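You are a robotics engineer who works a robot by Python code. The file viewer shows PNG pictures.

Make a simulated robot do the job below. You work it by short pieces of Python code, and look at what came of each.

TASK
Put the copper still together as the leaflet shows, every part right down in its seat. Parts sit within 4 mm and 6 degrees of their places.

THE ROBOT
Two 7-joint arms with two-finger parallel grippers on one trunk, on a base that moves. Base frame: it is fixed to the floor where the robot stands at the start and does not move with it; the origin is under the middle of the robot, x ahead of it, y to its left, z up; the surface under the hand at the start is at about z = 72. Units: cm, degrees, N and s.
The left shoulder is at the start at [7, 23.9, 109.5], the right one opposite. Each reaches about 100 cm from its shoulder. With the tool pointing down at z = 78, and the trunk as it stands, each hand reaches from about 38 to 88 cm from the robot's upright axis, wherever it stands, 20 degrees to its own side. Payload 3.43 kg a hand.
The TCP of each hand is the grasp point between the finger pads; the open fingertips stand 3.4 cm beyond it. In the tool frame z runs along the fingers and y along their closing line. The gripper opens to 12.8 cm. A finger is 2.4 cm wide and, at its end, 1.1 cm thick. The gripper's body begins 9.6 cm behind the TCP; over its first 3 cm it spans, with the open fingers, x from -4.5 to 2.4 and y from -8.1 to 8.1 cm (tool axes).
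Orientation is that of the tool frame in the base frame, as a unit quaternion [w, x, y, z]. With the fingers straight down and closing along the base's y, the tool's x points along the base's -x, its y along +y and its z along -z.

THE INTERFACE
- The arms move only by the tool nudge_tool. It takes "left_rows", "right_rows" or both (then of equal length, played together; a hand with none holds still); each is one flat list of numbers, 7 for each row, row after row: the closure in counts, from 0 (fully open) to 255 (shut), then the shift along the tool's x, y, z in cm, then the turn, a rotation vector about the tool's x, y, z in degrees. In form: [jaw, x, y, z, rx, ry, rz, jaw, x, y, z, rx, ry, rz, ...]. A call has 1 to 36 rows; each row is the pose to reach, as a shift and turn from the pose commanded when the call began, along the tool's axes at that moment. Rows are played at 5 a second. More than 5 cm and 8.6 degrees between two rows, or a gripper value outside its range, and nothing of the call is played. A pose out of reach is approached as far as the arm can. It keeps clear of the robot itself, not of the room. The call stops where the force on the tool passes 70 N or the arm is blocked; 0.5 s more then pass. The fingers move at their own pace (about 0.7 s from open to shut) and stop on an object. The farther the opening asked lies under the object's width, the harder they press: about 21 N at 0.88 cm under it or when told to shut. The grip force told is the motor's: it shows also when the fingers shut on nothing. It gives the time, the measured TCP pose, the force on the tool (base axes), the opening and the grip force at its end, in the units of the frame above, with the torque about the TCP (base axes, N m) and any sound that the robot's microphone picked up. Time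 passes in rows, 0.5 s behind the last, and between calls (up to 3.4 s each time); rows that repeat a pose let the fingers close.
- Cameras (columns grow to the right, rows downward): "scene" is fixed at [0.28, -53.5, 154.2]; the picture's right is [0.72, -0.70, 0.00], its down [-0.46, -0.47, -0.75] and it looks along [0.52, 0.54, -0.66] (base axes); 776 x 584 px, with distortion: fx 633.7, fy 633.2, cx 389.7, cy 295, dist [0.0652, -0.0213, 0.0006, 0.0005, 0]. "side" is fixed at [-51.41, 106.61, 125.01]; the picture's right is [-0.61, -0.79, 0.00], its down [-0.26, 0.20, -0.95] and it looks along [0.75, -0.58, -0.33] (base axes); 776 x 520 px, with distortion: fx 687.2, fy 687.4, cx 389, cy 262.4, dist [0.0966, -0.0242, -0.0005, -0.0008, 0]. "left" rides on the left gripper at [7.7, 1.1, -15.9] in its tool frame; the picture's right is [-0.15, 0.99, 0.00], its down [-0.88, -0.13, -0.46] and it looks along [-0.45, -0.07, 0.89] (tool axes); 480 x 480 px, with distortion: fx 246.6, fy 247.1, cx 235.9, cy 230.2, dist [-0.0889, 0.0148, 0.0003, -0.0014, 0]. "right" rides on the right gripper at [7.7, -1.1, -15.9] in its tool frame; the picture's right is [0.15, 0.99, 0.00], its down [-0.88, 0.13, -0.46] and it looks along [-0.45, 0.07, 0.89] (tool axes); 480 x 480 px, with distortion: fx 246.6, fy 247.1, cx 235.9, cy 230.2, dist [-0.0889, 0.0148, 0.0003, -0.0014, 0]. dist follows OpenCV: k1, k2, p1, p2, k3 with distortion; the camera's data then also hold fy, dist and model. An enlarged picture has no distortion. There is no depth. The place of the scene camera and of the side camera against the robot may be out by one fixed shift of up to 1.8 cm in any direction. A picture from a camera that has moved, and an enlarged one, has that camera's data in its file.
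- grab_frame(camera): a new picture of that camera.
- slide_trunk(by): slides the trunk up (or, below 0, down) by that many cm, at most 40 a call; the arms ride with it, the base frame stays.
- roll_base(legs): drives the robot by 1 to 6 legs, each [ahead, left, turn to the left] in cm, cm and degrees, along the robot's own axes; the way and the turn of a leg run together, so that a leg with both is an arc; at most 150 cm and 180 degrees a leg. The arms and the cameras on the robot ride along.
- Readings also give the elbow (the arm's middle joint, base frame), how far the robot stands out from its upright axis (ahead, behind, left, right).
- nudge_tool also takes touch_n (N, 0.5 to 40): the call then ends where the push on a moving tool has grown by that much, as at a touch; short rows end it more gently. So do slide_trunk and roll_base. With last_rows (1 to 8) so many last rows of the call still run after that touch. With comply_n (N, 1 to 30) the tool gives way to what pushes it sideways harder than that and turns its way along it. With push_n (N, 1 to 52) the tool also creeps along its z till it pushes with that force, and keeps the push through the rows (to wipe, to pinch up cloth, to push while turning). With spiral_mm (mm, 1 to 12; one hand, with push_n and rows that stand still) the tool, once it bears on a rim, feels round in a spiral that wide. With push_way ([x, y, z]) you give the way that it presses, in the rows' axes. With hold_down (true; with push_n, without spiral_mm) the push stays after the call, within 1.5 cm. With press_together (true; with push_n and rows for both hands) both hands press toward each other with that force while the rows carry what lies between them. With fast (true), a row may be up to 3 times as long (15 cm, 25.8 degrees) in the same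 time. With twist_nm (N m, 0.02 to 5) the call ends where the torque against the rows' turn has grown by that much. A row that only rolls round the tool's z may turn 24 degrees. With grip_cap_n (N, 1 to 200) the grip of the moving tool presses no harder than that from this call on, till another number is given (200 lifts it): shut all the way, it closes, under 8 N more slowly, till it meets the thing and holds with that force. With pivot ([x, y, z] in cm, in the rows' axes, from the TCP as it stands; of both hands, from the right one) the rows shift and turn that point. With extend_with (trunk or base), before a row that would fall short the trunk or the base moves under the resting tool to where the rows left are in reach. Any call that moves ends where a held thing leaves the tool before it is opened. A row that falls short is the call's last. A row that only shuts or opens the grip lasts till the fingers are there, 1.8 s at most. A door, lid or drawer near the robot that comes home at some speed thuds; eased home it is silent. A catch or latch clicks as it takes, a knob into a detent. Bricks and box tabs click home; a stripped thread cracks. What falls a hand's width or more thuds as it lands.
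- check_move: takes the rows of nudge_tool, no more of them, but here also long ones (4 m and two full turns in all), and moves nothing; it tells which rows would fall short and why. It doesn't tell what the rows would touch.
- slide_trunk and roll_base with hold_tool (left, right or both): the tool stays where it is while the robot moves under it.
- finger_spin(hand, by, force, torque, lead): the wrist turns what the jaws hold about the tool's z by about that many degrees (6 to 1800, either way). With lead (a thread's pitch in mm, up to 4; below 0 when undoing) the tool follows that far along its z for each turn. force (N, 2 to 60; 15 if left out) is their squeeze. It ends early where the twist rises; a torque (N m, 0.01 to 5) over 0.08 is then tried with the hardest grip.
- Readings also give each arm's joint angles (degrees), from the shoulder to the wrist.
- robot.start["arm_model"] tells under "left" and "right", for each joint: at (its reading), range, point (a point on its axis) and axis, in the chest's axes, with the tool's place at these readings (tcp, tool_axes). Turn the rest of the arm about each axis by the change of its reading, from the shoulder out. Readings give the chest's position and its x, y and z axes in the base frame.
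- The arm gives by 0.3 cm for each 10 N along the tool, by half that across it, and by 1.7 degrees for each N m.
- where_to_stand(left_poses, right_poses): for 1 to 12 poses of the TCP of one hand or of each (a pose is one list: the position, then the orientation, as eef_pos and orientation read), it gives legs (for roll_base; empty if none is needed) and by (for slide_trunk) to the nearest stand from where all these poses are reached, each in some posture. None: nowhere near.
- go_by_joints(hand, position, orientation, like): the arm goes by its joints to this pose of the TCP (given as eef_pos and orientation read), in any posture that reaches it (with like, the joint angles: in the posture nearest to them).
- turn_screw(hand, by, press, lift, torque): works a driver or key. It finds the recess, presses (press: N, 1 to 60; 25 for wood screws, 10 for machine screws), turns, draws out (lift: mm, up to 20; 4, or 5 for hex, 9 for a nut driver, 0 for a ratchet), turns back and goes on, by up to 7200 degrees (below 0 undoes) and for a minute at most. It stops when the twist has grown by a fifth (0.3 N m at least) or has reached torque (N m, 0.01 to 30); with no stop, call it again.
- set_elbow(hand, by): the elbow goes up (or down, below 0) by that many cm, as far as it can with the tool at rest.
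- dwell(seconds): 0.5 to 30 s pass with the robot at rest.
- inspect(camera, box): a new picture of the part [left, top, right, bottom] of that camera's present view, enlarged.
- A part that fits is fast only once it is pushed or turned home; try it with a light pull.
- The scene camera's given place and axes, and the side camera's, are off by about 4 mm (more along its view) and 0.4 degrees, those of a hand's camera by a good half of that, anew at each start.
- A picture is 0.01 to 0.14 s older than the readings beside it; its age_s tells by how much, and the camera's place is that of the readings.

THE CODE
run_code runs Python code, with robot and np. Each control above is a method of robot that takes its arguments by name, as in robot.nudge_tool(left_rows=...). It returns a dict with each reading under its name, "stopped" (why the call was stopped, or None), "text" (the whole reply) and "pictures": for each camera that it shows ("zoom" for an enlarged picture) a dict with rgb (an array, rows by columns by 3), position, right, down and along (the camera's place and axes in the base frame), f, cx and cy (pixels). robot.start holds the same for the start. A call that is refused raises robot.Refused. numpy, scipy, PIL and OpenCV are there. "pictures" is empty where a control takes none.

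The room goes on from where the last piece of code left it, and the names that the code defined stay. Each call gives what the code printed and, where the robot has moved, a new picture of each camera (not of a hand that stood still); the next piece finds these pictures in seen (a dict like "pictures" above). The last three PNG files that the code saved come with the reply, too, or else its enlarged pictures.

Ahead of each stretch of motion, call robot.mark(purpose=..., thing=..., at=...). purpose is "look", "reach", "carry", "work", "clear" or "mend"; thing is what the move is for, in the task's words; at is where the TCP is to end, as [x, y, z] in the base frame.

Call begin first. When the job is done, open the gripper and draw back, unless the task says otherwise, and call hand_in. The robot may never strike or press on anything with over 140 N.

Request:
begin()

```text
The code runs in /workdir/runs/start0.
time: 0.0
left_eef_pos: [40.8, 50.77, 105.04]
left_orientation: [-0.001, 0.0, 1.0, -0.001]
left_contact_force: [-0.1, -0.4, -0.5]
left_moment: [0.0, -0.02, 0.0]
left_gripper_width: 12.77
left_finger_force: 0.0
left_joint angles: [117.0, 82.9, -86.5, 115.7, 107.2, -115.4, 36.8]
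left_elbow: [14.53, 65.91, 113.67]
right_eef_pos: [60.04, 2.11, 97.39]
right_orientation: [-0.001, 0.0, 1.0, -0.001]
right_contact_force: [0.0, 0.2, -0.4]
right_moment: [0.02, -0.01, 0.03]
right_gripper_width: 12.82
right_finger_force: 0.1
right_joint angles: [89.9, 10.3, -71.2, 88.2, -90.9, 108.7, -102.3]
right_elbow: [49.95, -28.49, 110.48]
trunk travel left (down, up): [-57.5, 36.5]
robot x, y, heading: [-0.05, 0.04, 0.1]
stands out: [64.8, 29.9, 73.5, 35.8]
chest position: [0.3, 0.17, 109.5]
chest axes: [[1.0, 0.0, -0.0036], [0.0, 1.0, -0.002], [0.0036, 0.002, 1.0]]
at 0 s; pictures: scene, right, left, side
```

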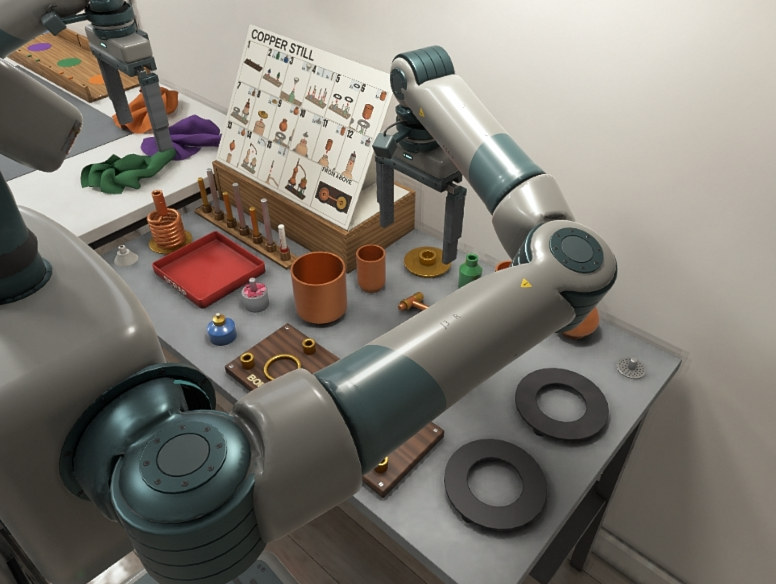

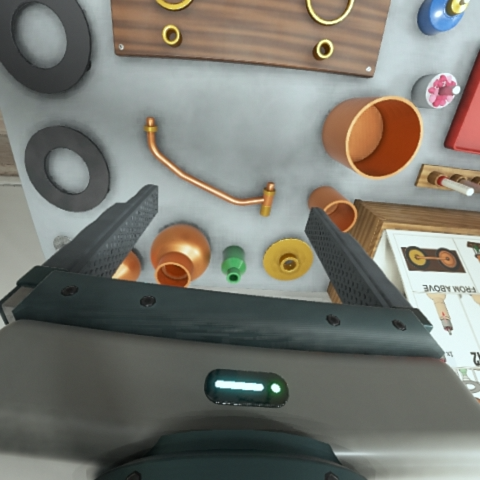

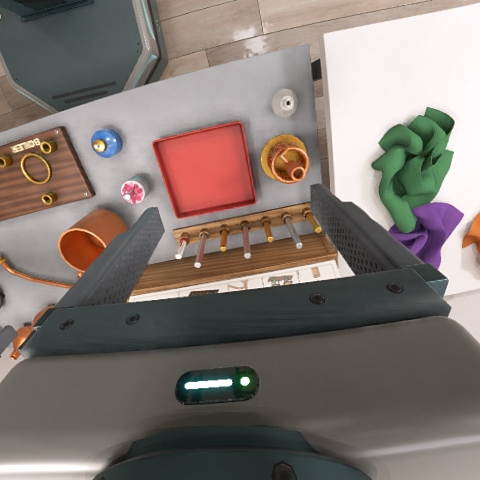

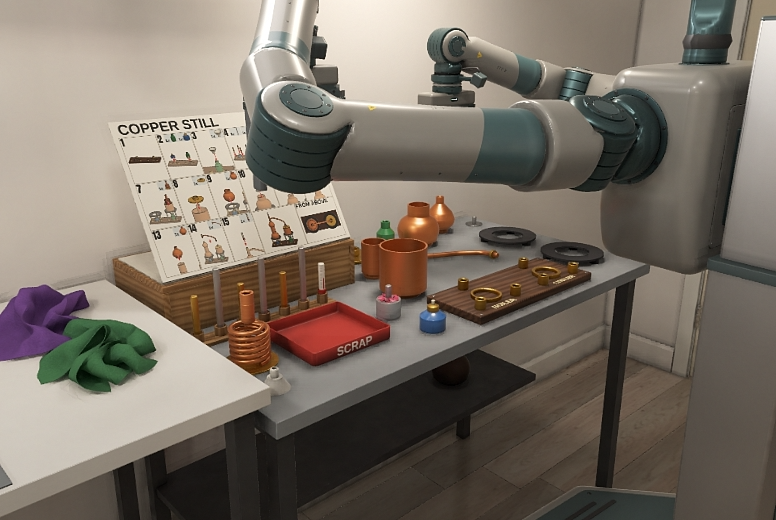

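```python
from PIL import Image
import cv2, os
print(os.getcwd())
print(robot.start.keys())
r=robot.inspect(camera="scene", box=[210,15,410,235])
print(r.keys()); z=r['pictures']['zoom']; print({k:(v.shape if k=='rgb' else v) for k,v in z.items()})
Image.fromarray(z['rgb']).save('leaf.png')
print(robot.start['arm_model'])
```

```text
/workdir/runs/start0
dict_keys(['stopped', 'text', 'time', 'left_eef_pos', 'left_orientation', 'left_contact_force', 'left_moment', 'left_gripper_width', 'left_finger_force', 'left_joint angles', 'left_elbow', 'right_eef_pos', 'right_orientation', 'right_contact_force', 'right_moment', 'right_gripper_width', 'right_finger_force', 'right_joint angles', 'right_elbow', 'trunk travel left (down, up)', 'robot x, y, heading', 'stands out', 'chest position', 'chest axes', 'pictures', 'arm_model'])
dict_keys(['stopped', 'text', '2.68 times; it has an f, cx and cy of its own', 'pictures'])
{'position': array([  0.28, -53.5 , 154.2 ]), 'right': array([ 0.7169, -0.6971,  0.    ]), 'down': array([-0.4602, -0.4733, -0.7511]), 'along': array([ 0.5237,  0.5385, -0.6601]), 'f': 1700.9, 'cx': 600.6, 'cy': 743.8, 'age_s': 0.089, 'rgb': (584, 776, 3)}
{'left': {'at': [117.02, 82.87, -86.54, 115.66, 107.2, -115.37, 36.8], 'range': [[-66.0, 170.0], [-23.0, 147.0], [-147.0, 147.0], [2.0, 144.0], [-164.0, 164.0], [-115.0, 115.0], [-172.0, 172.0]], 'point': [[6.61, 16.11, 0.09], [6.61, 23.72, 0.11], [8.03, 36.48, 0.86], [14.12, 65.82, 4.28], [23.42, 62.72, 9.82], [39.92, 50.31, 19.69], [39.96, 50.32, 14.19]], 'axis': [[0.0, -1.0, -0.002], [-0.4576, -0.0018, 0.8892], [-0.1104, -0.9921, -0.0588], [0.51, -0.0058, -0.8601], [-0.7211, 0.5423, -0.4312], [-0.5988, -0.8009, -0.0059], [-0.0061, -0.0029, 1.0]], 'slides': [False, False, False, False, False, False, False], 'tcp':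 [40.07, 50.38, -3.91], 'tool_axes': [[-1.0, -0.0003, -0.0061], [-0.0003, 1.0, 0.0029], [0.0061, 0.0029, -1.0]]}, 'right': {'at': [89.87, 10.29, -71.21, 88.21, -90.88, 108.68, -102.26], 'range': [[-66.0, 170.0], [-23.0, 147.0], [-147.0, 147.0], [2.0, 144.0], [-164.0, 164.0], [-115.0, 115.0], [-172.0, 172.0]], 'point': [[6.61, -16.55, 0.03], [6.61, -24.16, 0.01], [19.25, -26.46, 0.02], [49.31, -28.78, 1.11], [54.65, -19.5, 4.57], [59.21, 1.67, 11.99], [59.25, 1.69, 6.49]], 'axis': [[0.0, -1.0, -0.002], [0.0013, 0.002, -1.0], [0.9839, -0.1786, 0.0009], [-0.0588, -0.3189, 0.946], [0.1994, 0.9248, 0.3241], [-0.9771, 0.2126, -0.0053], [0.0061, 0.0029, -1.0]], 'slides': [False, False, False, False, False, False, False], 'tcp': [59.36, 1.74, -11.61], 'tool_axes': [[-1.0, 0.0002, -0.0061], [0.0002, 1.0, 0.0029], [0.0061, 0.0029, -1.0]]}}
at 0 s; pictures: leaf.png
```

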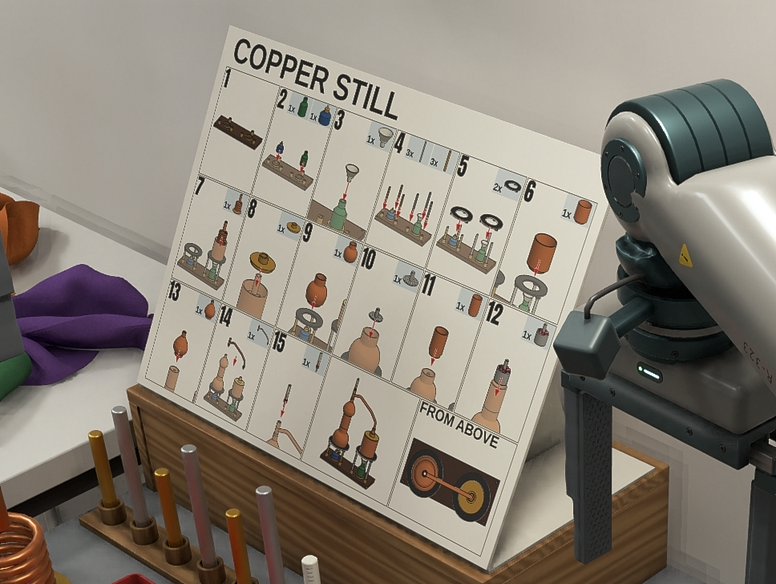

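```python
def zoom(cam, box, name=None):
    r=robot.inspect(camera=cam, box=[int(b) for b in box]); z=r['pictures']['zoom']
    if name: Image.fromarray(z['rgb']).save(name)
    return z
z1=zoom('scene',[228,35,328,110],'a.png')
z2=zoom('scene',[295,55,395,130],'b.png')
z3=zoom('scene',[218,80,318,155],'c.png')
```

```text
at 0 s; pictures: a.png, b.png, c.png
```

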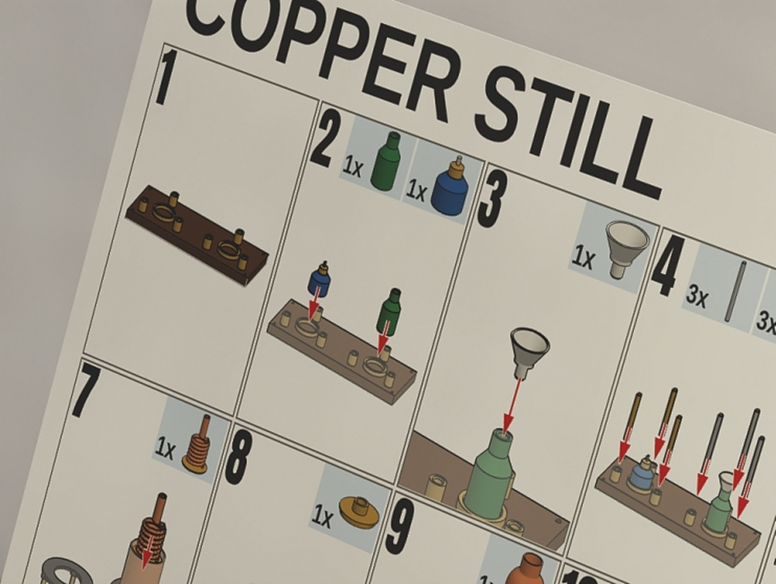

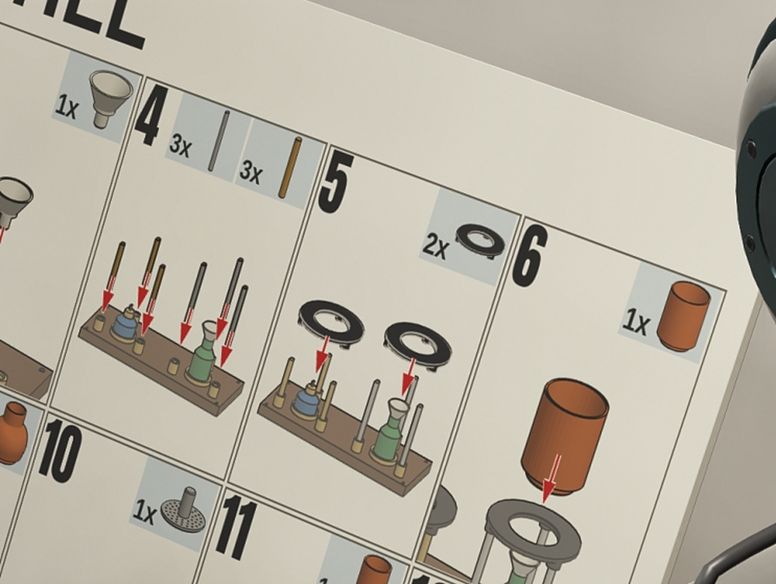

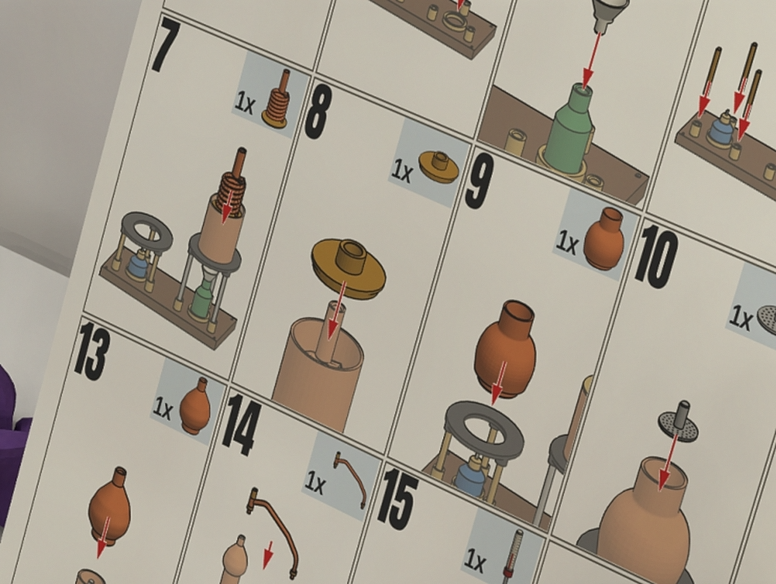

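```python
z4=zoom('scene',[285,110,385,185],'a.png')
z5=zoom('scene',[210,120,310,195],'b.png')
z6=zoom('scene',[270,150,370,225],'c.png')
```

```text
at 0 s; pictures: a.png, b.png, c.png
```

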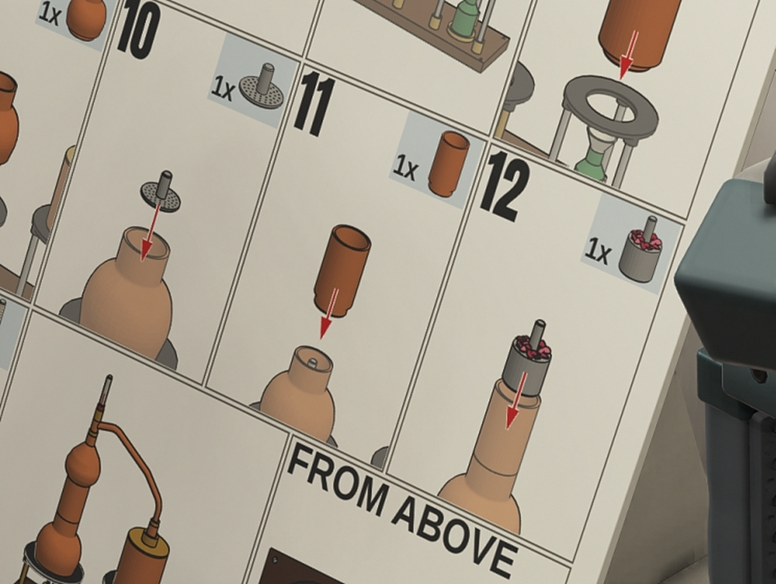

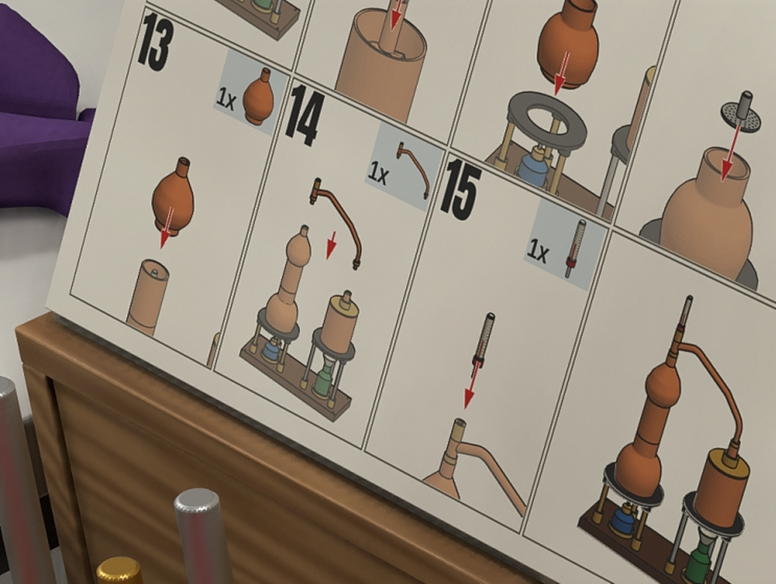

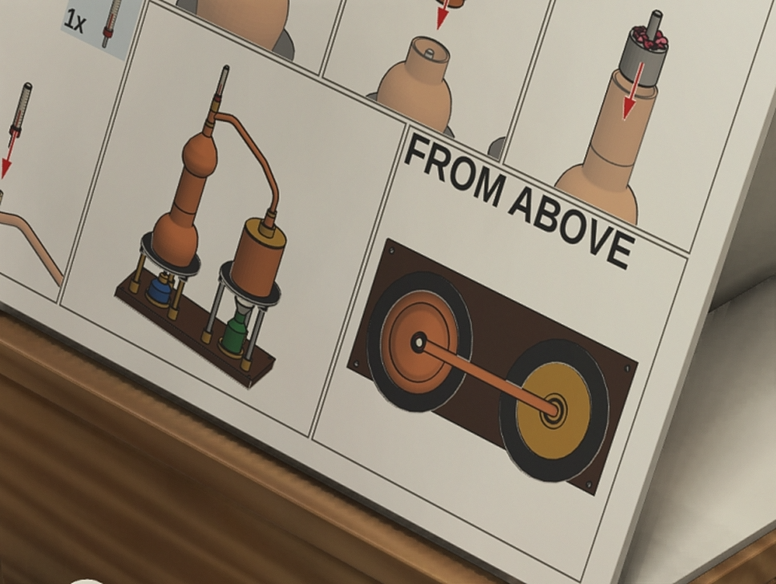

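```python
za=zoom('scene',[100,160,300,310],'a.png')
zb=zoom('scene',[200,230,400,380],'b.png')
zc=zoom('scene',[340,220,540,370],'c.png')
```

```text
at 0 s; pictures: a.png, b.png, c.png
```

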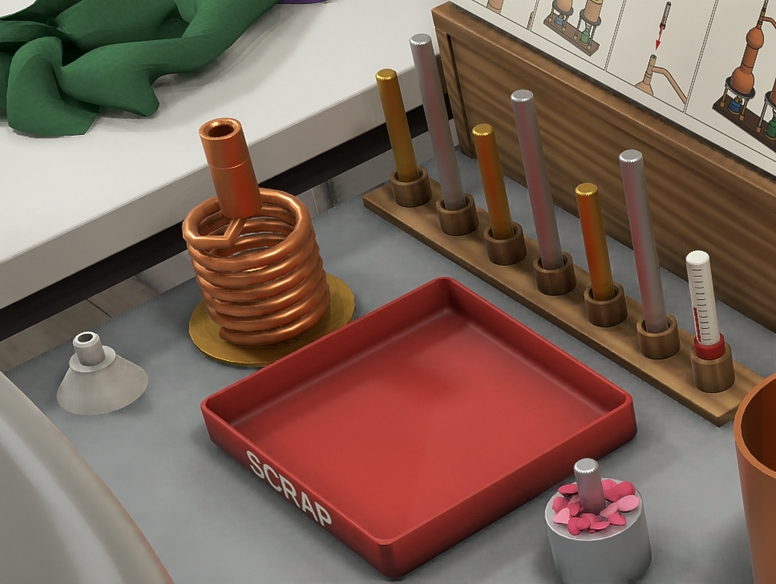

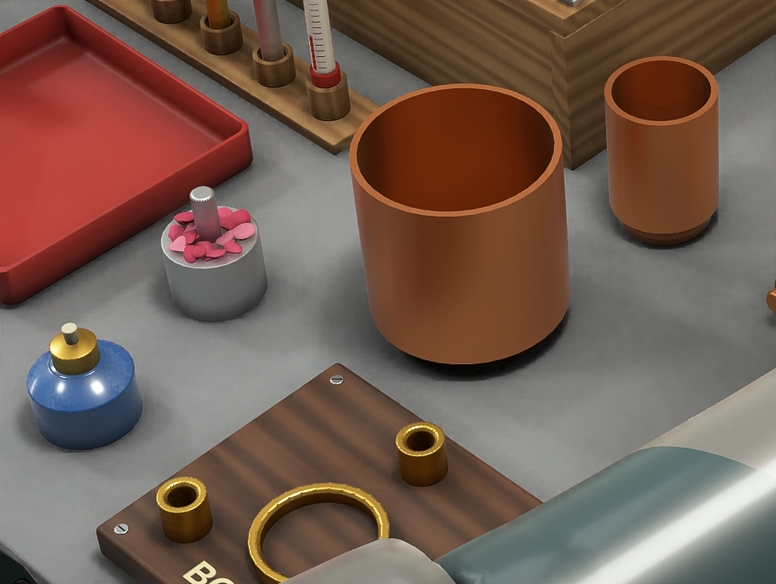

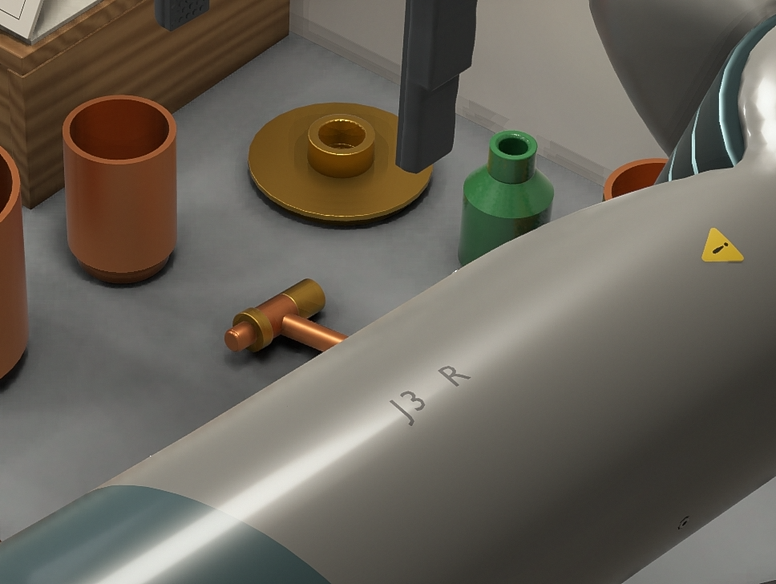

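```python
zd=zoom('side',[180,250,380,400],'a.png')
ze=zoom('side',[340,180,520,320],'b.png')
zf=zoom('side',[420,200,620,340],'c.png')
```

```text
at 0 s; pictures: a.png, b.png, c.png
```

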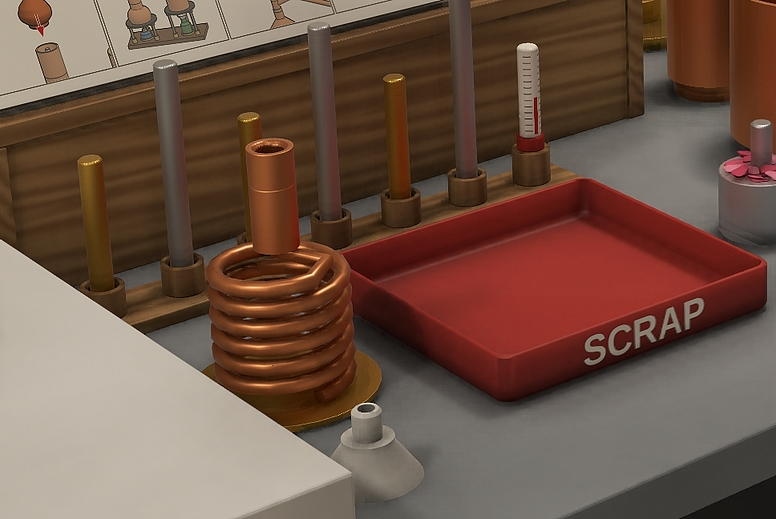

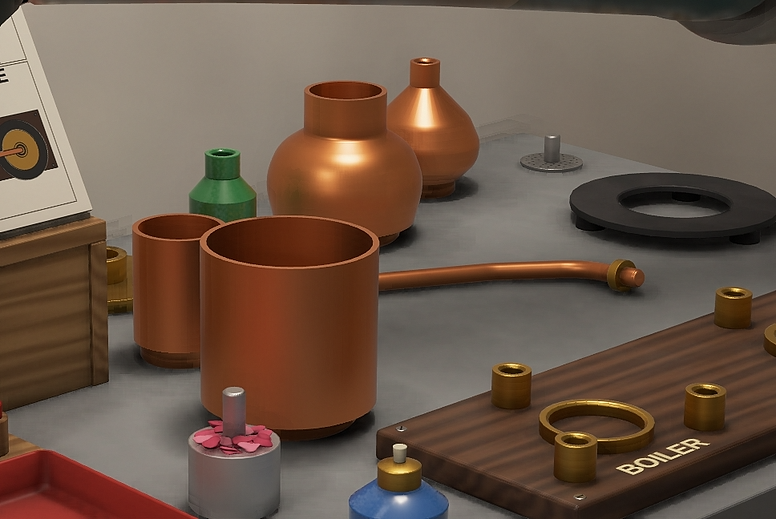

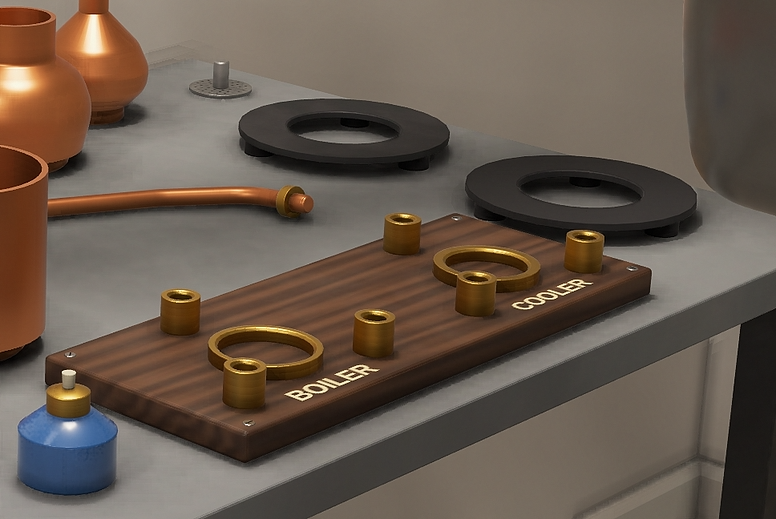

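```python
zg=zoom('right',[0,0,240,240],'a.png')
zh=zoom('right',[240,0,480,240],'b.png')
zi=zoom('right',[100,170,340,310],'c.png')
```

```text
at 0 s; pictures: a.png, b.png, c.png
```

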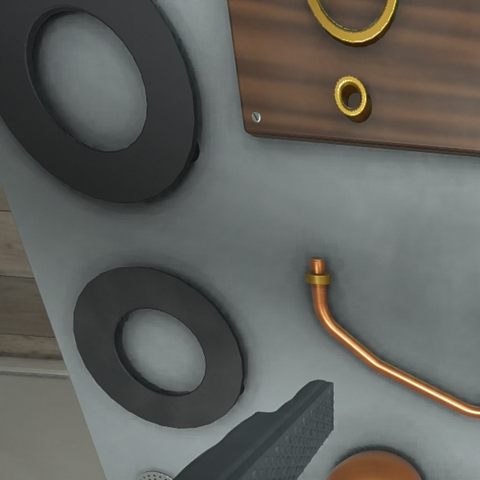

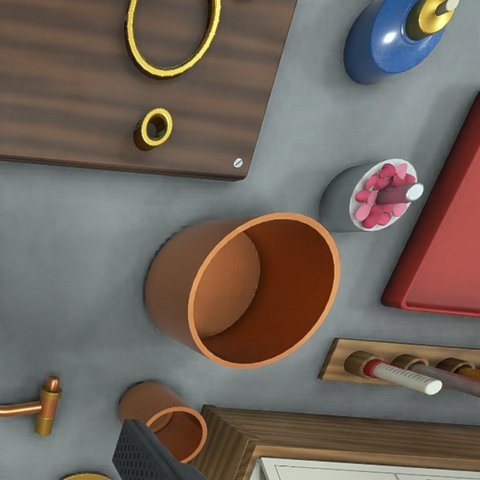

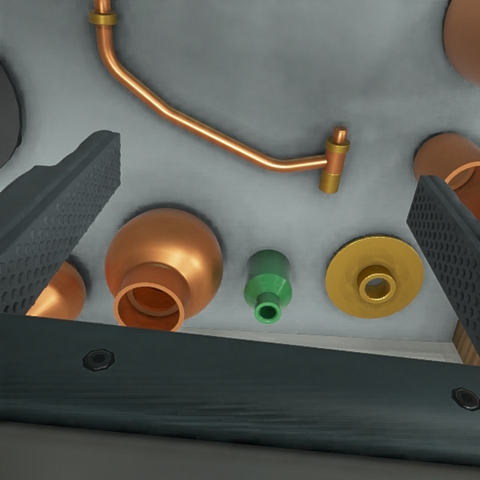

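```python
zj=zoom('left',[220,70,360,270],'a.png')
zk=zoom('left',[0,110,160,270],'b.png')
zl=zoom('left',[160,180,340,290],'c.png')
```

```text
at 0 s; pictures: a.png, b.png, c.png
```

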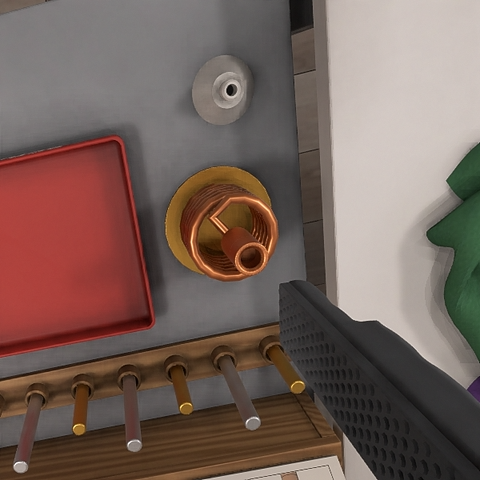

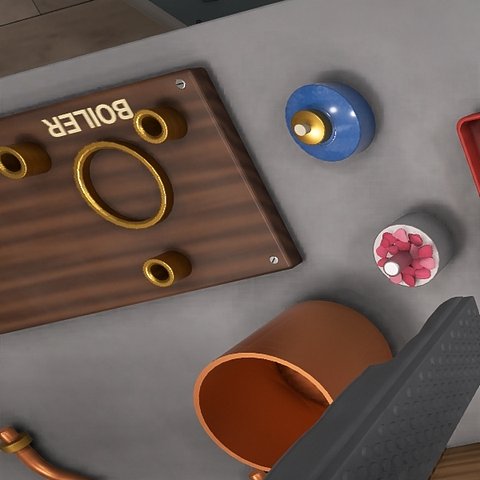

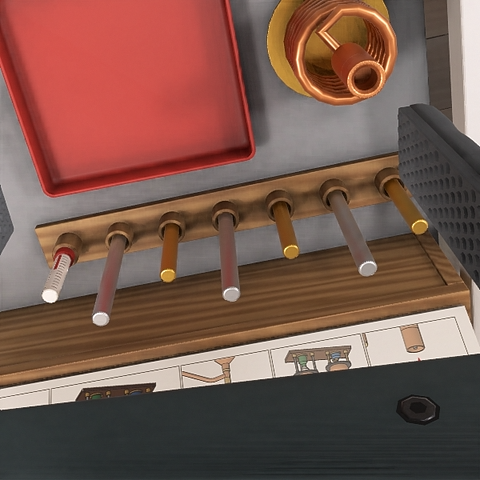

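```python
from scipy.spatial.transform import Rotation as Rot
from scipy.optimize import least_squares
np.set_printoptions(precision=2, suppress=True, linewidth=150)
def camR(p): 
    R=np.array([p['right'],p['down'],p['along']],float); 
    u,s,vt=np.linalg.svd(R); return u@vt
def ray(p,u,v):
    fy=p.get('fy',p['f'])
    if p.get('dist') is not None and np.any(p.get('dist')):
        K=np.array([[p['f'],0,p['cx']],[0,fy,p['cy']],[0,0,1]])
        x,y=cv2.undistortPoints(np.array([[[u,v]]],float),K,np.array(p['dist'],float))[0,0]
    else: x=(u-p['cx'])/p['f']; y=(v-p['cy'])/fy
    d=camR(p).T@np.array([x,y,1.]); return np.array(p['position'],float), d/np.linalg.norm(d)
def proj(p,P):
    P=np.atleast_2d(P).astype(float); c=(P-np.array(p['position']))@camR(p).T
    x=c[:,0]/c[:,2]; y=c[:,1]/c[:,2]
    if p.get('dist') is not None:
        k1,k2,p1,p2,k3=p['dist']; r2=x*x+y*y; k=1+k1*r2+k2*r2*r2+k3*r2**3
        x,y=x*k+2*p1*x*y+p2*(r2+2*x*x), y*k+p1*(r2+2*y*y)+2*p2*x*y
    return np.stack([p['f']*x+p['cx'],p.get('fy',p['f'])*y+p['cy']],1)
def onz(p,u,v,z):
    o,d=ray(p,u,v); return o+d*(z-o[2])/d[2]
def tri(obs):
    A=np.zeros((3,3));b=np.zeros(3); rs=[ray(*o) for o in obs]
    for o,d in rs:
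        M=np.eye(3)-np.outer(d,d); A+=M; b+=M@o
    P=np.linalg.solve(A,b)
    return P,np.array([np.linalg.norm(np.cross(P-o,d)) for o,d in rs])
for n,z in dict(za=za,zb=zb,zc=zc,zd=zd,ze=ze,zf=zf,zg=zg,zh=zh,zi=zi,zj=zj,zk=zk,zl=zl).items():
    print(n,{k:v for k,v in z.items() if k!='rgb'})
print({k:v for k,v in robot.start['pictures']['right'].items() if k!='rgb'})
S,D,L,Rr='scene','side','left','right'
pts={
'screwNL':[(S,zb,121,529),(D,zf,248,423),(L,zk,181,84)],
'screwFL':[(S,zb,336,379),(D,zf,70,354),(L,zk,273,260),(Rr,zh,238,162)],
'screwFR':[(D,zf,455,217),(Rr,zg,256,117)],
'sockBF':[(S,zb,421,439),(D,zf,180,296),(L,zk,157,272),(Rr,zh,157,127)],
'sockBNL':[(S,zb,182,494),(D,zf,244,367),(L,zk,150,126)],
'sockBNR':[(D,zf,374,316),(L,zk,10,161)],
'sockCF':[(D,zf,402,218),(Rr,zg,349,95)],
'basket':[(S,zb,202,193),(D,ze,233,391),(L,zk,391,267),(Rr,zh,415,191)],
'thermo':[(S,za,697,257),(D,zd,527,46),(L,zl,50,296),(Rr,zh,434,386)],
'st1':[(S,za,630,156),(L,zl,100,319)],
'st2':[(S,za,522,96),(D,zd,319,24),(L,zl,232,294)],
'st3':[(S,za,420,39),(D,zd,165,64),(L,zl,368,268)],
'br1':[(S,za,586,189),(D,zd,394,77),(L,zl,168,274)],
'br2':[(S,za,483,130),(D,zd,249,116),(L,zl,291,252)],
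'br3':[(S,za,386,74),(D,zd,90,159),(L,zl,420,227)],
'funnel':[(S,za,86,339),(D,zd,367,408),(L,zj,231,90)],
'coil':[(S,za,220,129),(D,zd,270,146),(L,zj,251,258)],
'burner':[(S,zb,68,328),(D,zf,68,373),(L,zk,300,129)],
'bottle':[(S,zc,512,144),(D,ze,222,153),(Rr,zi,267,313)],
'lid':[(S,zc,341,133),(Rr,zi,377,288)],
}
for k,o in pts.items():
    P,e=tri([x[1:] for x in o]); print(k,P,e)
```

```text
za {'position': array([  0.28, -53.5 , 154.2 ]), 'right': array([ 0.72, -0.7 ,  0.  ]), 'down': array([-0.46, -0.47, -0.75]), 'along': array([ 0.52,  0.54, -0.66]), 'f': 2471.1, 'cx': 1120.4, 'cy': 525.0, 'age_s': 0.089}
zb {'position': array([  0.28, -53.5 , 154.2 ]), 'right': array([ 0.72, -0.7 ,  0.  ]), 'down': array([-0.46, -0.47, -0.75]), 'along': array([ 0.52,  0.54, -0.66]), 'f': 2465.8, 'cx': 735.2, 'cy': 253.0, 'age_s': 0.089}
zc {'position': array([  0.28, -53.5 , 154.2 ]), 'right': array([ 0.72, -0.7 ,  0.  ]), 'down': array([-0.46, -0.47, -0.75]), 'along': array([ 0.52,  0.54, -0.66]), 'f': 2465.6, 'cx': 193.3, 'cy': 291.7, 'age_s': 0.089}
zd {'position': array([-51.41, 106.61, 125.01]), 'right': array([-0.61, -0.79,  0.  ]), 'down': array([-0.26,  0.2 , -0.95]), 'along': array([ 0.75, -0.58, -0.33]), 'f': 2389.2, 'cx': 763.3, 'cy': 42.9, 'age_s': 0.121}
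ze {'position': array([-51.41, 106.61, 125.01]), 'right': array([-0.61, -0.79,  0.  ]), 'down': array([-0.26,  0.2 , -0.95]), 'along': array([ 0.75, -0.58, -0.33]), 'f': 2553.9, 'cx': 236.1, 'cy': 305.4, 'age_s': 0.121}
zf {'position': array([-51.41, 106.61, 125.01]), 'right': array([-0.61, -0.79,  0.  ]), 'down': array([-0.26,  0.2 , -0.95]), 'along': array([ 0.75, -0.58, -0.33]), 'f': 2553.9, 'cx': -94.9, 'cy': 231.4, 'age_s': 0.121}
zg {'position': array([ 52.36,   0.94, 113.35]), 'right': array([-0.15,  0.99, -0.  ]), 'down': array([0.88, 0.13, 0.45]), 'along': array([ 0.45,  0.07, -0.89]), 'f': 433.2, 'cx': 471.4, 'cy': 461.3, 'age_s': 0.042}
zh {'position': array([ 52.36,   0.94, 113.35]), 'right': array([-0.15,  0.99, -0.  ]), 'down': array([0.88, 0.13, 0.45]), 'along': array([ 0.45,  0.07, -0.89]), 'f': 425.0, 'cx': -7.1, 'cy': 459.2, 'age_s': 0.042}
zi {'position': array([ 52.36,   0.94, 113.35]), 'right': array([-0.15,  0.99, -0.  ]), 'down': array([0.88, 0.13, 0.45]), 'along': array([ 0.45,  0.07, -0.89]), 'f': 478.1, 'cx': 272.4, 'cy': 220.1, 'age_s': 0.042}
zj {'position': array([ 33.19,  51.83, 120.89]), 'right': array([ 0.15,  0.99, -0.  ]), 'down': array([ 0.88, -0.13,  0.46]), 'along': array([ 0.45, -0.07, -0.89]), 'f': 560.7, 'cx': 107.8, 'cy': 387.3, 'age_s': 0.017}
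zk {'position': array([ 33.19,  51.83, 120.89]), 'right': array([ 0.15,  0.99, -0.  ]), 'down': array([ 0.88, -0.13,  0.46]), 'along': array([ 0.45, -0.07, -0.89]), 'f': 647.4, 'cx': 681.2, 'cy': 357.2, 'age_s': 0.017}
zl {'position': array([ 33.19,  51.83, 120.89]), 'right': array([ 0.15,  0.99, -0.  ]), 'down': array([ 0.88, -0.13,  0.46]), 'along': array([ 0.45, -0.07, -0.89]), 'f': 645.4, 'cx': 201.0, 'cy': 227.1, 'age_s': 0.017}
{'position': array([ 52.36,   0.94, 113.35]), 'right': array([-0.15,  0.99, -0.  ]), 'down': array([0.88, 0.13, 0.45]), 'along': array([ 0.45,  0.07, -0.89]), 'f': 246.6, 'cx': 235.9, 'cy': 230.2, 'fy': 247.1, 'dist': array([-0.09,  0.01,  0.  , -0.  ,  0.  ]), 'model': 'radial', 'age_s': 0.042}
screwNL [32.2  18.33 73.47] [0.24 0.79 0.71]
screwFL [44.59 19.13 73.54] [0.18 1.07 0.54 0.56]
screwFR [ 47.3  -15.17  73.77] [0.81 0.81]
sockBF [43.84 11.67 75.51] [0.22 1.09 0.59 0.52]
sockBNL [34.43 16.47 75.42] [0.23 0.82 0.78]
sockBNR [34.8   6.7  76.13] [0.64 0.64]
sockCF [45.45 -8.04 75.63] [0.84 0.84]
basket [45.31 30.13 77.94] [0.31 1.1  0.6  0.54]
thermo [57.83 37.37 80.42] [0.29 1.01 0.62 0.5 ]
st1 [57.37 41.26 84.76] [0.04 0.04]
st2 [57.28 50.88 84.44] [0.31 0.84 0.61]
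st3 [56.68 59.99 84.29] [0.26 0.78 0.58]
br1 [57.52 46.36 80.49] [0.23 0.87 0.71]
br2 [56.99 55.39 80.37] [0.28 0.83 0.63]
br3 [56.37 64.52 80.28] [0.28 0.78 0.54]
funnel [34.39 61.22 74.58] [0.29 0.87 0.72]
coil [44.33 60.33 83.74] [0.25 0.87 0.67]
burner [35.97 27.25 77.17] [0.25 0.85 0.77]
bottle [79.75  5.   78.53] [0.28 0.63 0.66]
lid [77.71 14.96 74.75] [0. 0.]
at 0 s; pictures: none, as the robot has not moved
```

```python
np.set_printoptions(precision=3, suppress=True, linewidth=150)
CAL={c:np.zeros(6) for c in (S,D,L,Rr)}
# correction in the camera's own frame: t (cm), rotvec (deg)
def fix(cam,p,cal=None):
    c=(cal or CAL)[cam]; R=camR(p)
    q=dict(p); q['position']=np.array(p['position'])+R.T@c[:3]
    R2=Rot.from_rotvec(np.radians(c[3:])).as_matrix()@R
    q['right'],q['down'],q['along']=R2; return q
def bundle(pts,extra=None):
    names=list(pts); cams=[S,D,L,Rr]
    P0=np.array([tri([x[1:] for x in pts[k]])[0] for k in names])
    def res(x):
        cal={c:x[6*i:6*i+6] for i,c in enumerate(cams)}; P=x[24:].reshape(-1,3); r=[]
        for k,p in zip(names,P):
            for c,z,u,v in pts[k]:
                r+=list((proj(fix(c,z,cal),p)[0]-[u,v])/1.0)
        for c in cams:
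            s=[1.0]*3+[0.3]*3 if c in(S,D) else [0.15]*3+[0.15]*3
            r+=list(cal[c]/s)
        if extra: r+=list(extra(cal,dict(zip(names,P))))
        return np.array(r)
    o=least_squares(res,np.r_[np.zeros(24),P0.ravel()])
    cal={c:o.x[6*i:6*i+6] for i,c in enumerate(cams)}
    return cal,dict(zip(names,o.x[24:].reshape(-1,3))),o
def lev(cal,P):
    r=[]
    for g in (['screwNL','screwFL','screwFR'],['sockBF','sockBNL','sockBNR','sockCF'],['st1','st2','st3'],['br1','br2','br3']):
        z=np.array([P[k][2] for k in g]); r+=list((z-z.mean())/0.03)
    return r
cal,PP,o=bundle(pts,lev)
print(cal, np.sqrt(np.mean(o.fun**2)))
for k in PP: print(k,PP[k])
CAL.update(cal)
for c in (S,D): print(c, camR(robot.start['pictures'][c]).T@cal[c][:3])
```

```text
{'scene': array([-0.124,  0.305, -1.379, -0.127,  0.024, -0.201]), 'side': array([ 1.364, -0.053,  0.406, -0.089, -0.092,  0.003]), 'left': array([-0.018,  0.002,  0.001, -0.088, -0.039, -0.051]), 'right': array([ 0.06 ,  0.032,  0.032, -0.02 , -0.09 , -0.046])} 0.4156595924627293
screwNL [31.551 17.995 73.788]
screwFL [44.156 18.881 73.811]
screwFR [ 46.768 -15.697  73.808]
sockBF [43.427 11.415 75.73 ]
sockBNL [33.802 16.114 75.723]
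sockBNR [34.515  5.5   75.74 ]
sockCF [44.9   -8.506 75.737]
basket [44.904 29.806 78.293]
thermo [57.337 36.931 80.882]
st1 [57.039 41.402 85.143]
st2 [56.401 50.333 85.147]
st3 [55.733 59.297 85.131]
br1 [56.693 45.878 81.156]
br2 [56.091 54.796 81.154]
br3 [55.437 63.762 81.155]
funnel [33.743 60.643 75.315]
coil [43.58  59.697 84.515]
burner [35.33  26.908 77.534]
bottle [78.677  4.481 79.321]
lid [77.758 15.102 74.71 ]
scene [-0.951 -0.8    0.681]
side [-0.522 -1.322 -0.082]
at 0 s; pictures: none, as the robot has not moved
```

```python
FULL={c:robot.start['pictures'][c] for c in (S,D,L,Rr)}
def T(obs): return tri([(fix(c,z),u,v) for c,z,u,v in obs])
print('tub',T([(S,zb,457,150),(D,ze,289,241),(Rr,zh,265,290)]))
print('col',T([(S,zb,661,90),(D,ze,178,227),(Rr,zh,177,436)]))
print('boiler',T([(D,ze,346,91),(Rr,zi,150,308)]))
print('sieve',T([(D,ze,552,137),(S,FULL[S],632,360)]))
print('ringFar',T([(D,zf,344,128),(S,FULL[S],561,403),(Rr,zg,160,350)]))
print('ringNear',T([(D,zf,581,188),(S,FULL[S],495,482),(Rr,zg,90,80)]))
def cur(cam):
    return robot.grab_frame(camera=cam)['pictures'][cam]
def zoomat(cam,P,size,full=None):
    # enlarged, corrected picture round the point P, size cm high
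    f=full or (FULL[cam] if cam in (S,D) else cur(cam)); f=fix(cam,f)
    u,v=proj(f,P)[0]; dist=np.dot(np.array(P)-f['position'],f['along']); h=size/2*f['f']/dist
    H,W=f['rgb'].shape[:2]; h=max(h,H/12/1.5); w=h*W/H
    box=[max(0,u-w),max(0,v-h),min(W,u+w),min(H,v+h)]
    return fix(cam,zoom(cam,np.round(box)))
def rect(p,xy,z0,z1,hw,s=50,grid=True):
    # warp on the upright plane through xy that faces the camera
    d=np.array(xy)-p['position'][:2]; d/=np.linalg.norm(d); e=np.array([d[1],-d[0],0])
    a=np.arange(-hw,hw,1/s); z=np.arange(z1,z0,-1/s); A,Z=np.meshgrid(a,z)
    P=np.array([xy[0],xy[1],0])+A.reshape(-1,1)*e+Z.reshape(-1,1)*np.array([0,0,1])
    uv=proj(p,P).astype(np.float32).reshape(len(z),len(a),2)
    im=cv2.remap(np.ascontiguousarray(p['rgb']),uv[...,0],uv[...,1],cv2.INTER_CUBIC)
    if grid:
        g=im.copy()
        for zz in range(int(np.ceil(z0)),int(z1)+1):
            y=int(round((z1-zz)*s)); cv2.line(g,(0,y),(g.shape[1],y),(0,255,255),1)
        for aa in range(-int(hw),int(hw)+1):
            x=int(round((aa+hw)*s)); cv2.line(g,(x,0),(x,g.shape[0]),(0,255,255) if aa else (255,0,0),1)
        im=cv2.addWeighted(im,0.7,g,0.3,0)
        for zz in range(int(np.ceil(z0)),int(z1)+1):
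            y=int(round((z1-zz)*s)); cv2.putText(im,str(zz),(2,y-2),0,0.4,(255,255,0),1)
    return im
def save(name,ims,axis=1):
    if not isinstance(ims,(list,tuple)): ims=[ims]
    if axis==1:
        H=max(i.shape[0] for i in ims); ims=[np.pad(i,((0,H-i.shape[0]),(0,4),(0,0))) for i in ims]
    else:
        W=max(i.shape[1] for i in ims); ims=[np.pad(i,((0,4),(0,W-i.shape[1]),(0,0))) for i in ims]
    Image.fromarray(np.concatenate(ims,axis)).save(name)
def prof(xy,z0,z1,hw,s=50,cams=(D,S)):
    return [rect(zoomat(c,[xy[0],xy[1],(z0+z1)/2],max(z1-z0,2*hw)*1.1),xy,z0,z1,hw,s) for c in cams]
save('a.png',prof(PP['funnel'][:2],70,77,3.5,80))
save('b.png',prof(PP['burner'][:2],70,79,3.5,70))
save('c.png',prof(PP['bottle'][:2],71,81,3.5,60))
```

```text
tub (array([52.738, 19.641, 82.447]), array([0.184, 0.124, 0.212]))
col (array([64.735, 18.542, 80.153]), array([0.177, 0.003, 0.178]))
boiler (array([77.339, -5.236, 82.308]), array([0.014, 0.014]))
sieve (array([ 81.369, -29.33 ,  74.207]), array([0.008, 0.008]))
ringFar (array([ 65.503, -25.953,  73.334]), array([0.099, 0.066, 0.089]))
ringNear (array([ 46.296, -27.608,  73.4  ]), array([0.108, 0.095, 0.155]))
at 0 s; pictures: a.png, b.png, c.png
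```

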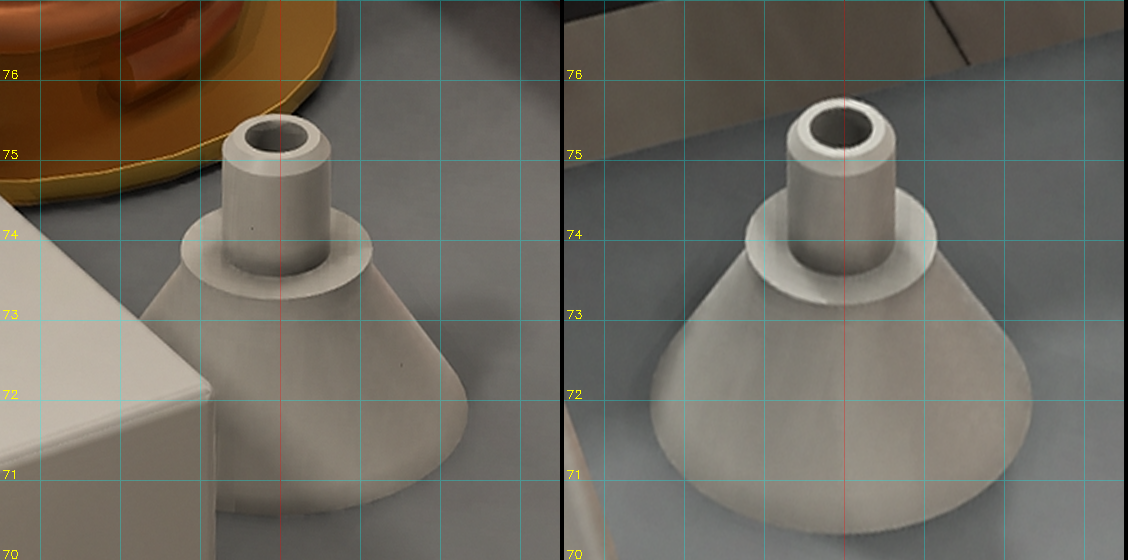

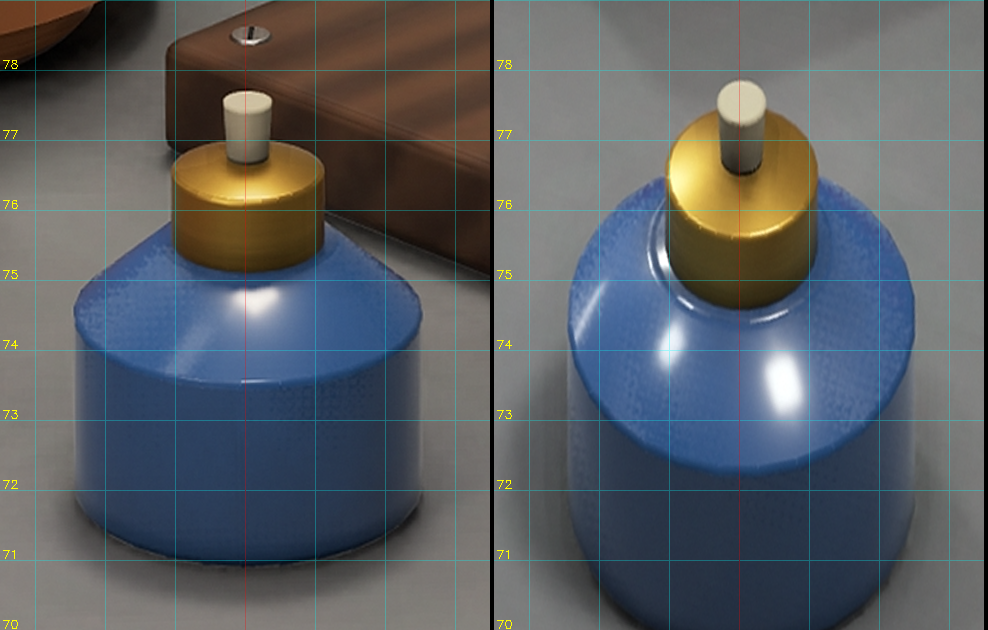

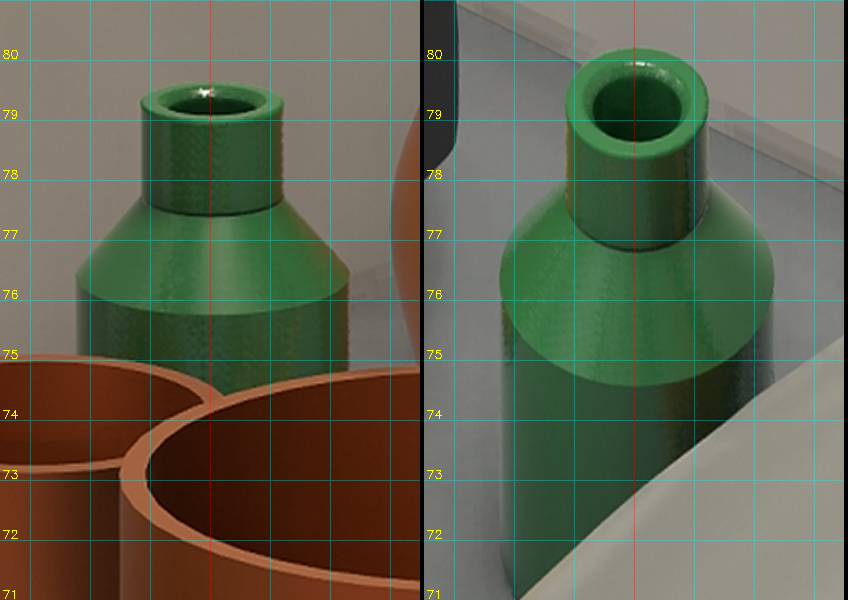

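```python
save('a.png',prof([52.74,19.64],68,88,6.5,40))
save('b.png',prof([64.73,18.54],69,84,4,50))
save('c.png',prof([77.34,-5.24],70,85,6,45,(D,))+prof([80,-15],70,85,5,45,(D,)))
```

```text
at 0 s; pictures: a.png, b.png, c.png
```

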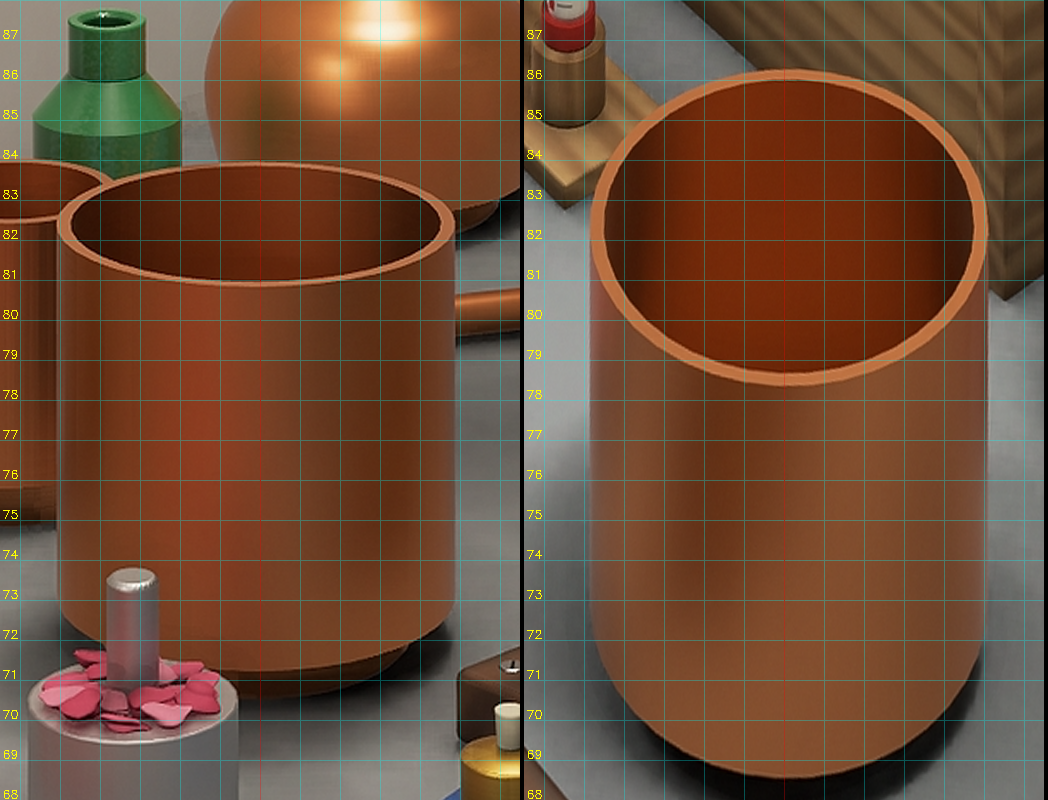

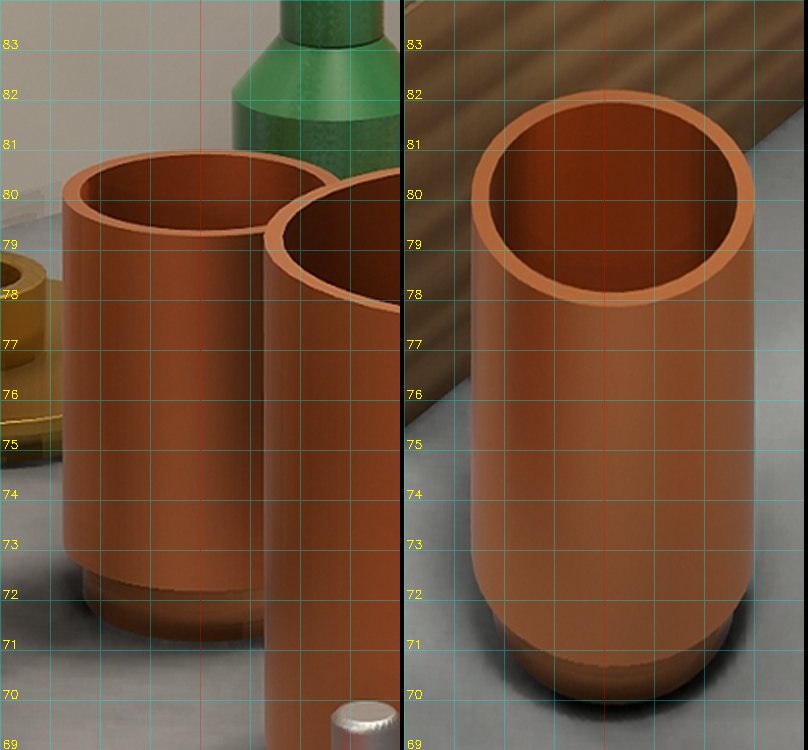

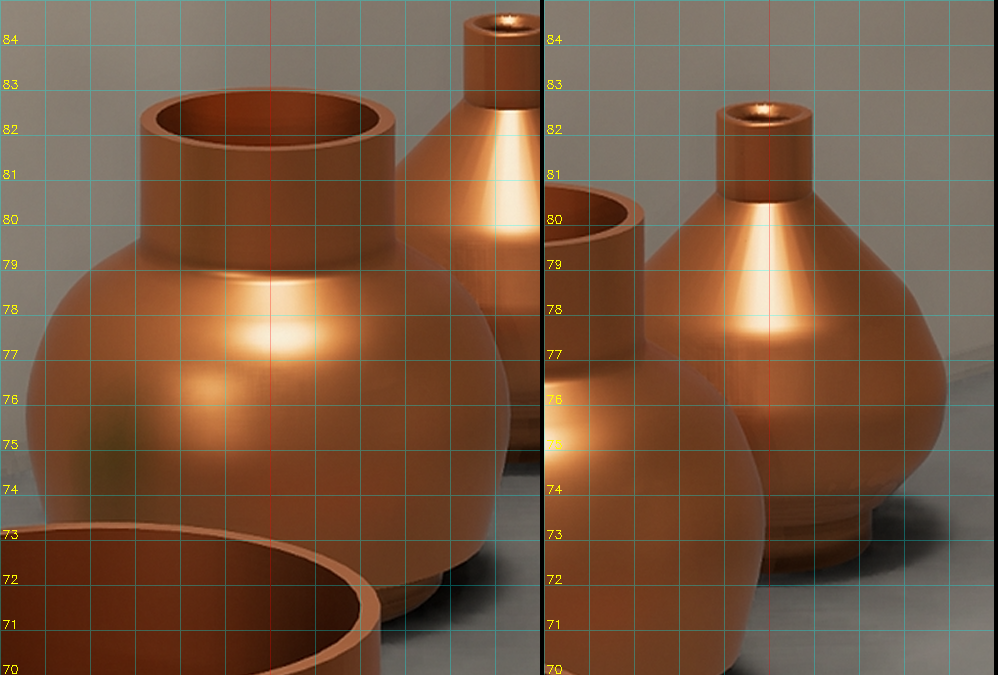

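```python
save('a.png',prof(PP['coil'][:2],68,87,5.5,45))
save('b.png',prof(PP['basket'][:2],69,80,3.5,65))
save('c.png',prof(PP['lid'][:2],67,79,6,50,(S,))+prof([81.37,-29.33],69,77,3,60))
```

```text
at 0 s; pictures: a.png, b.png, c.png
```

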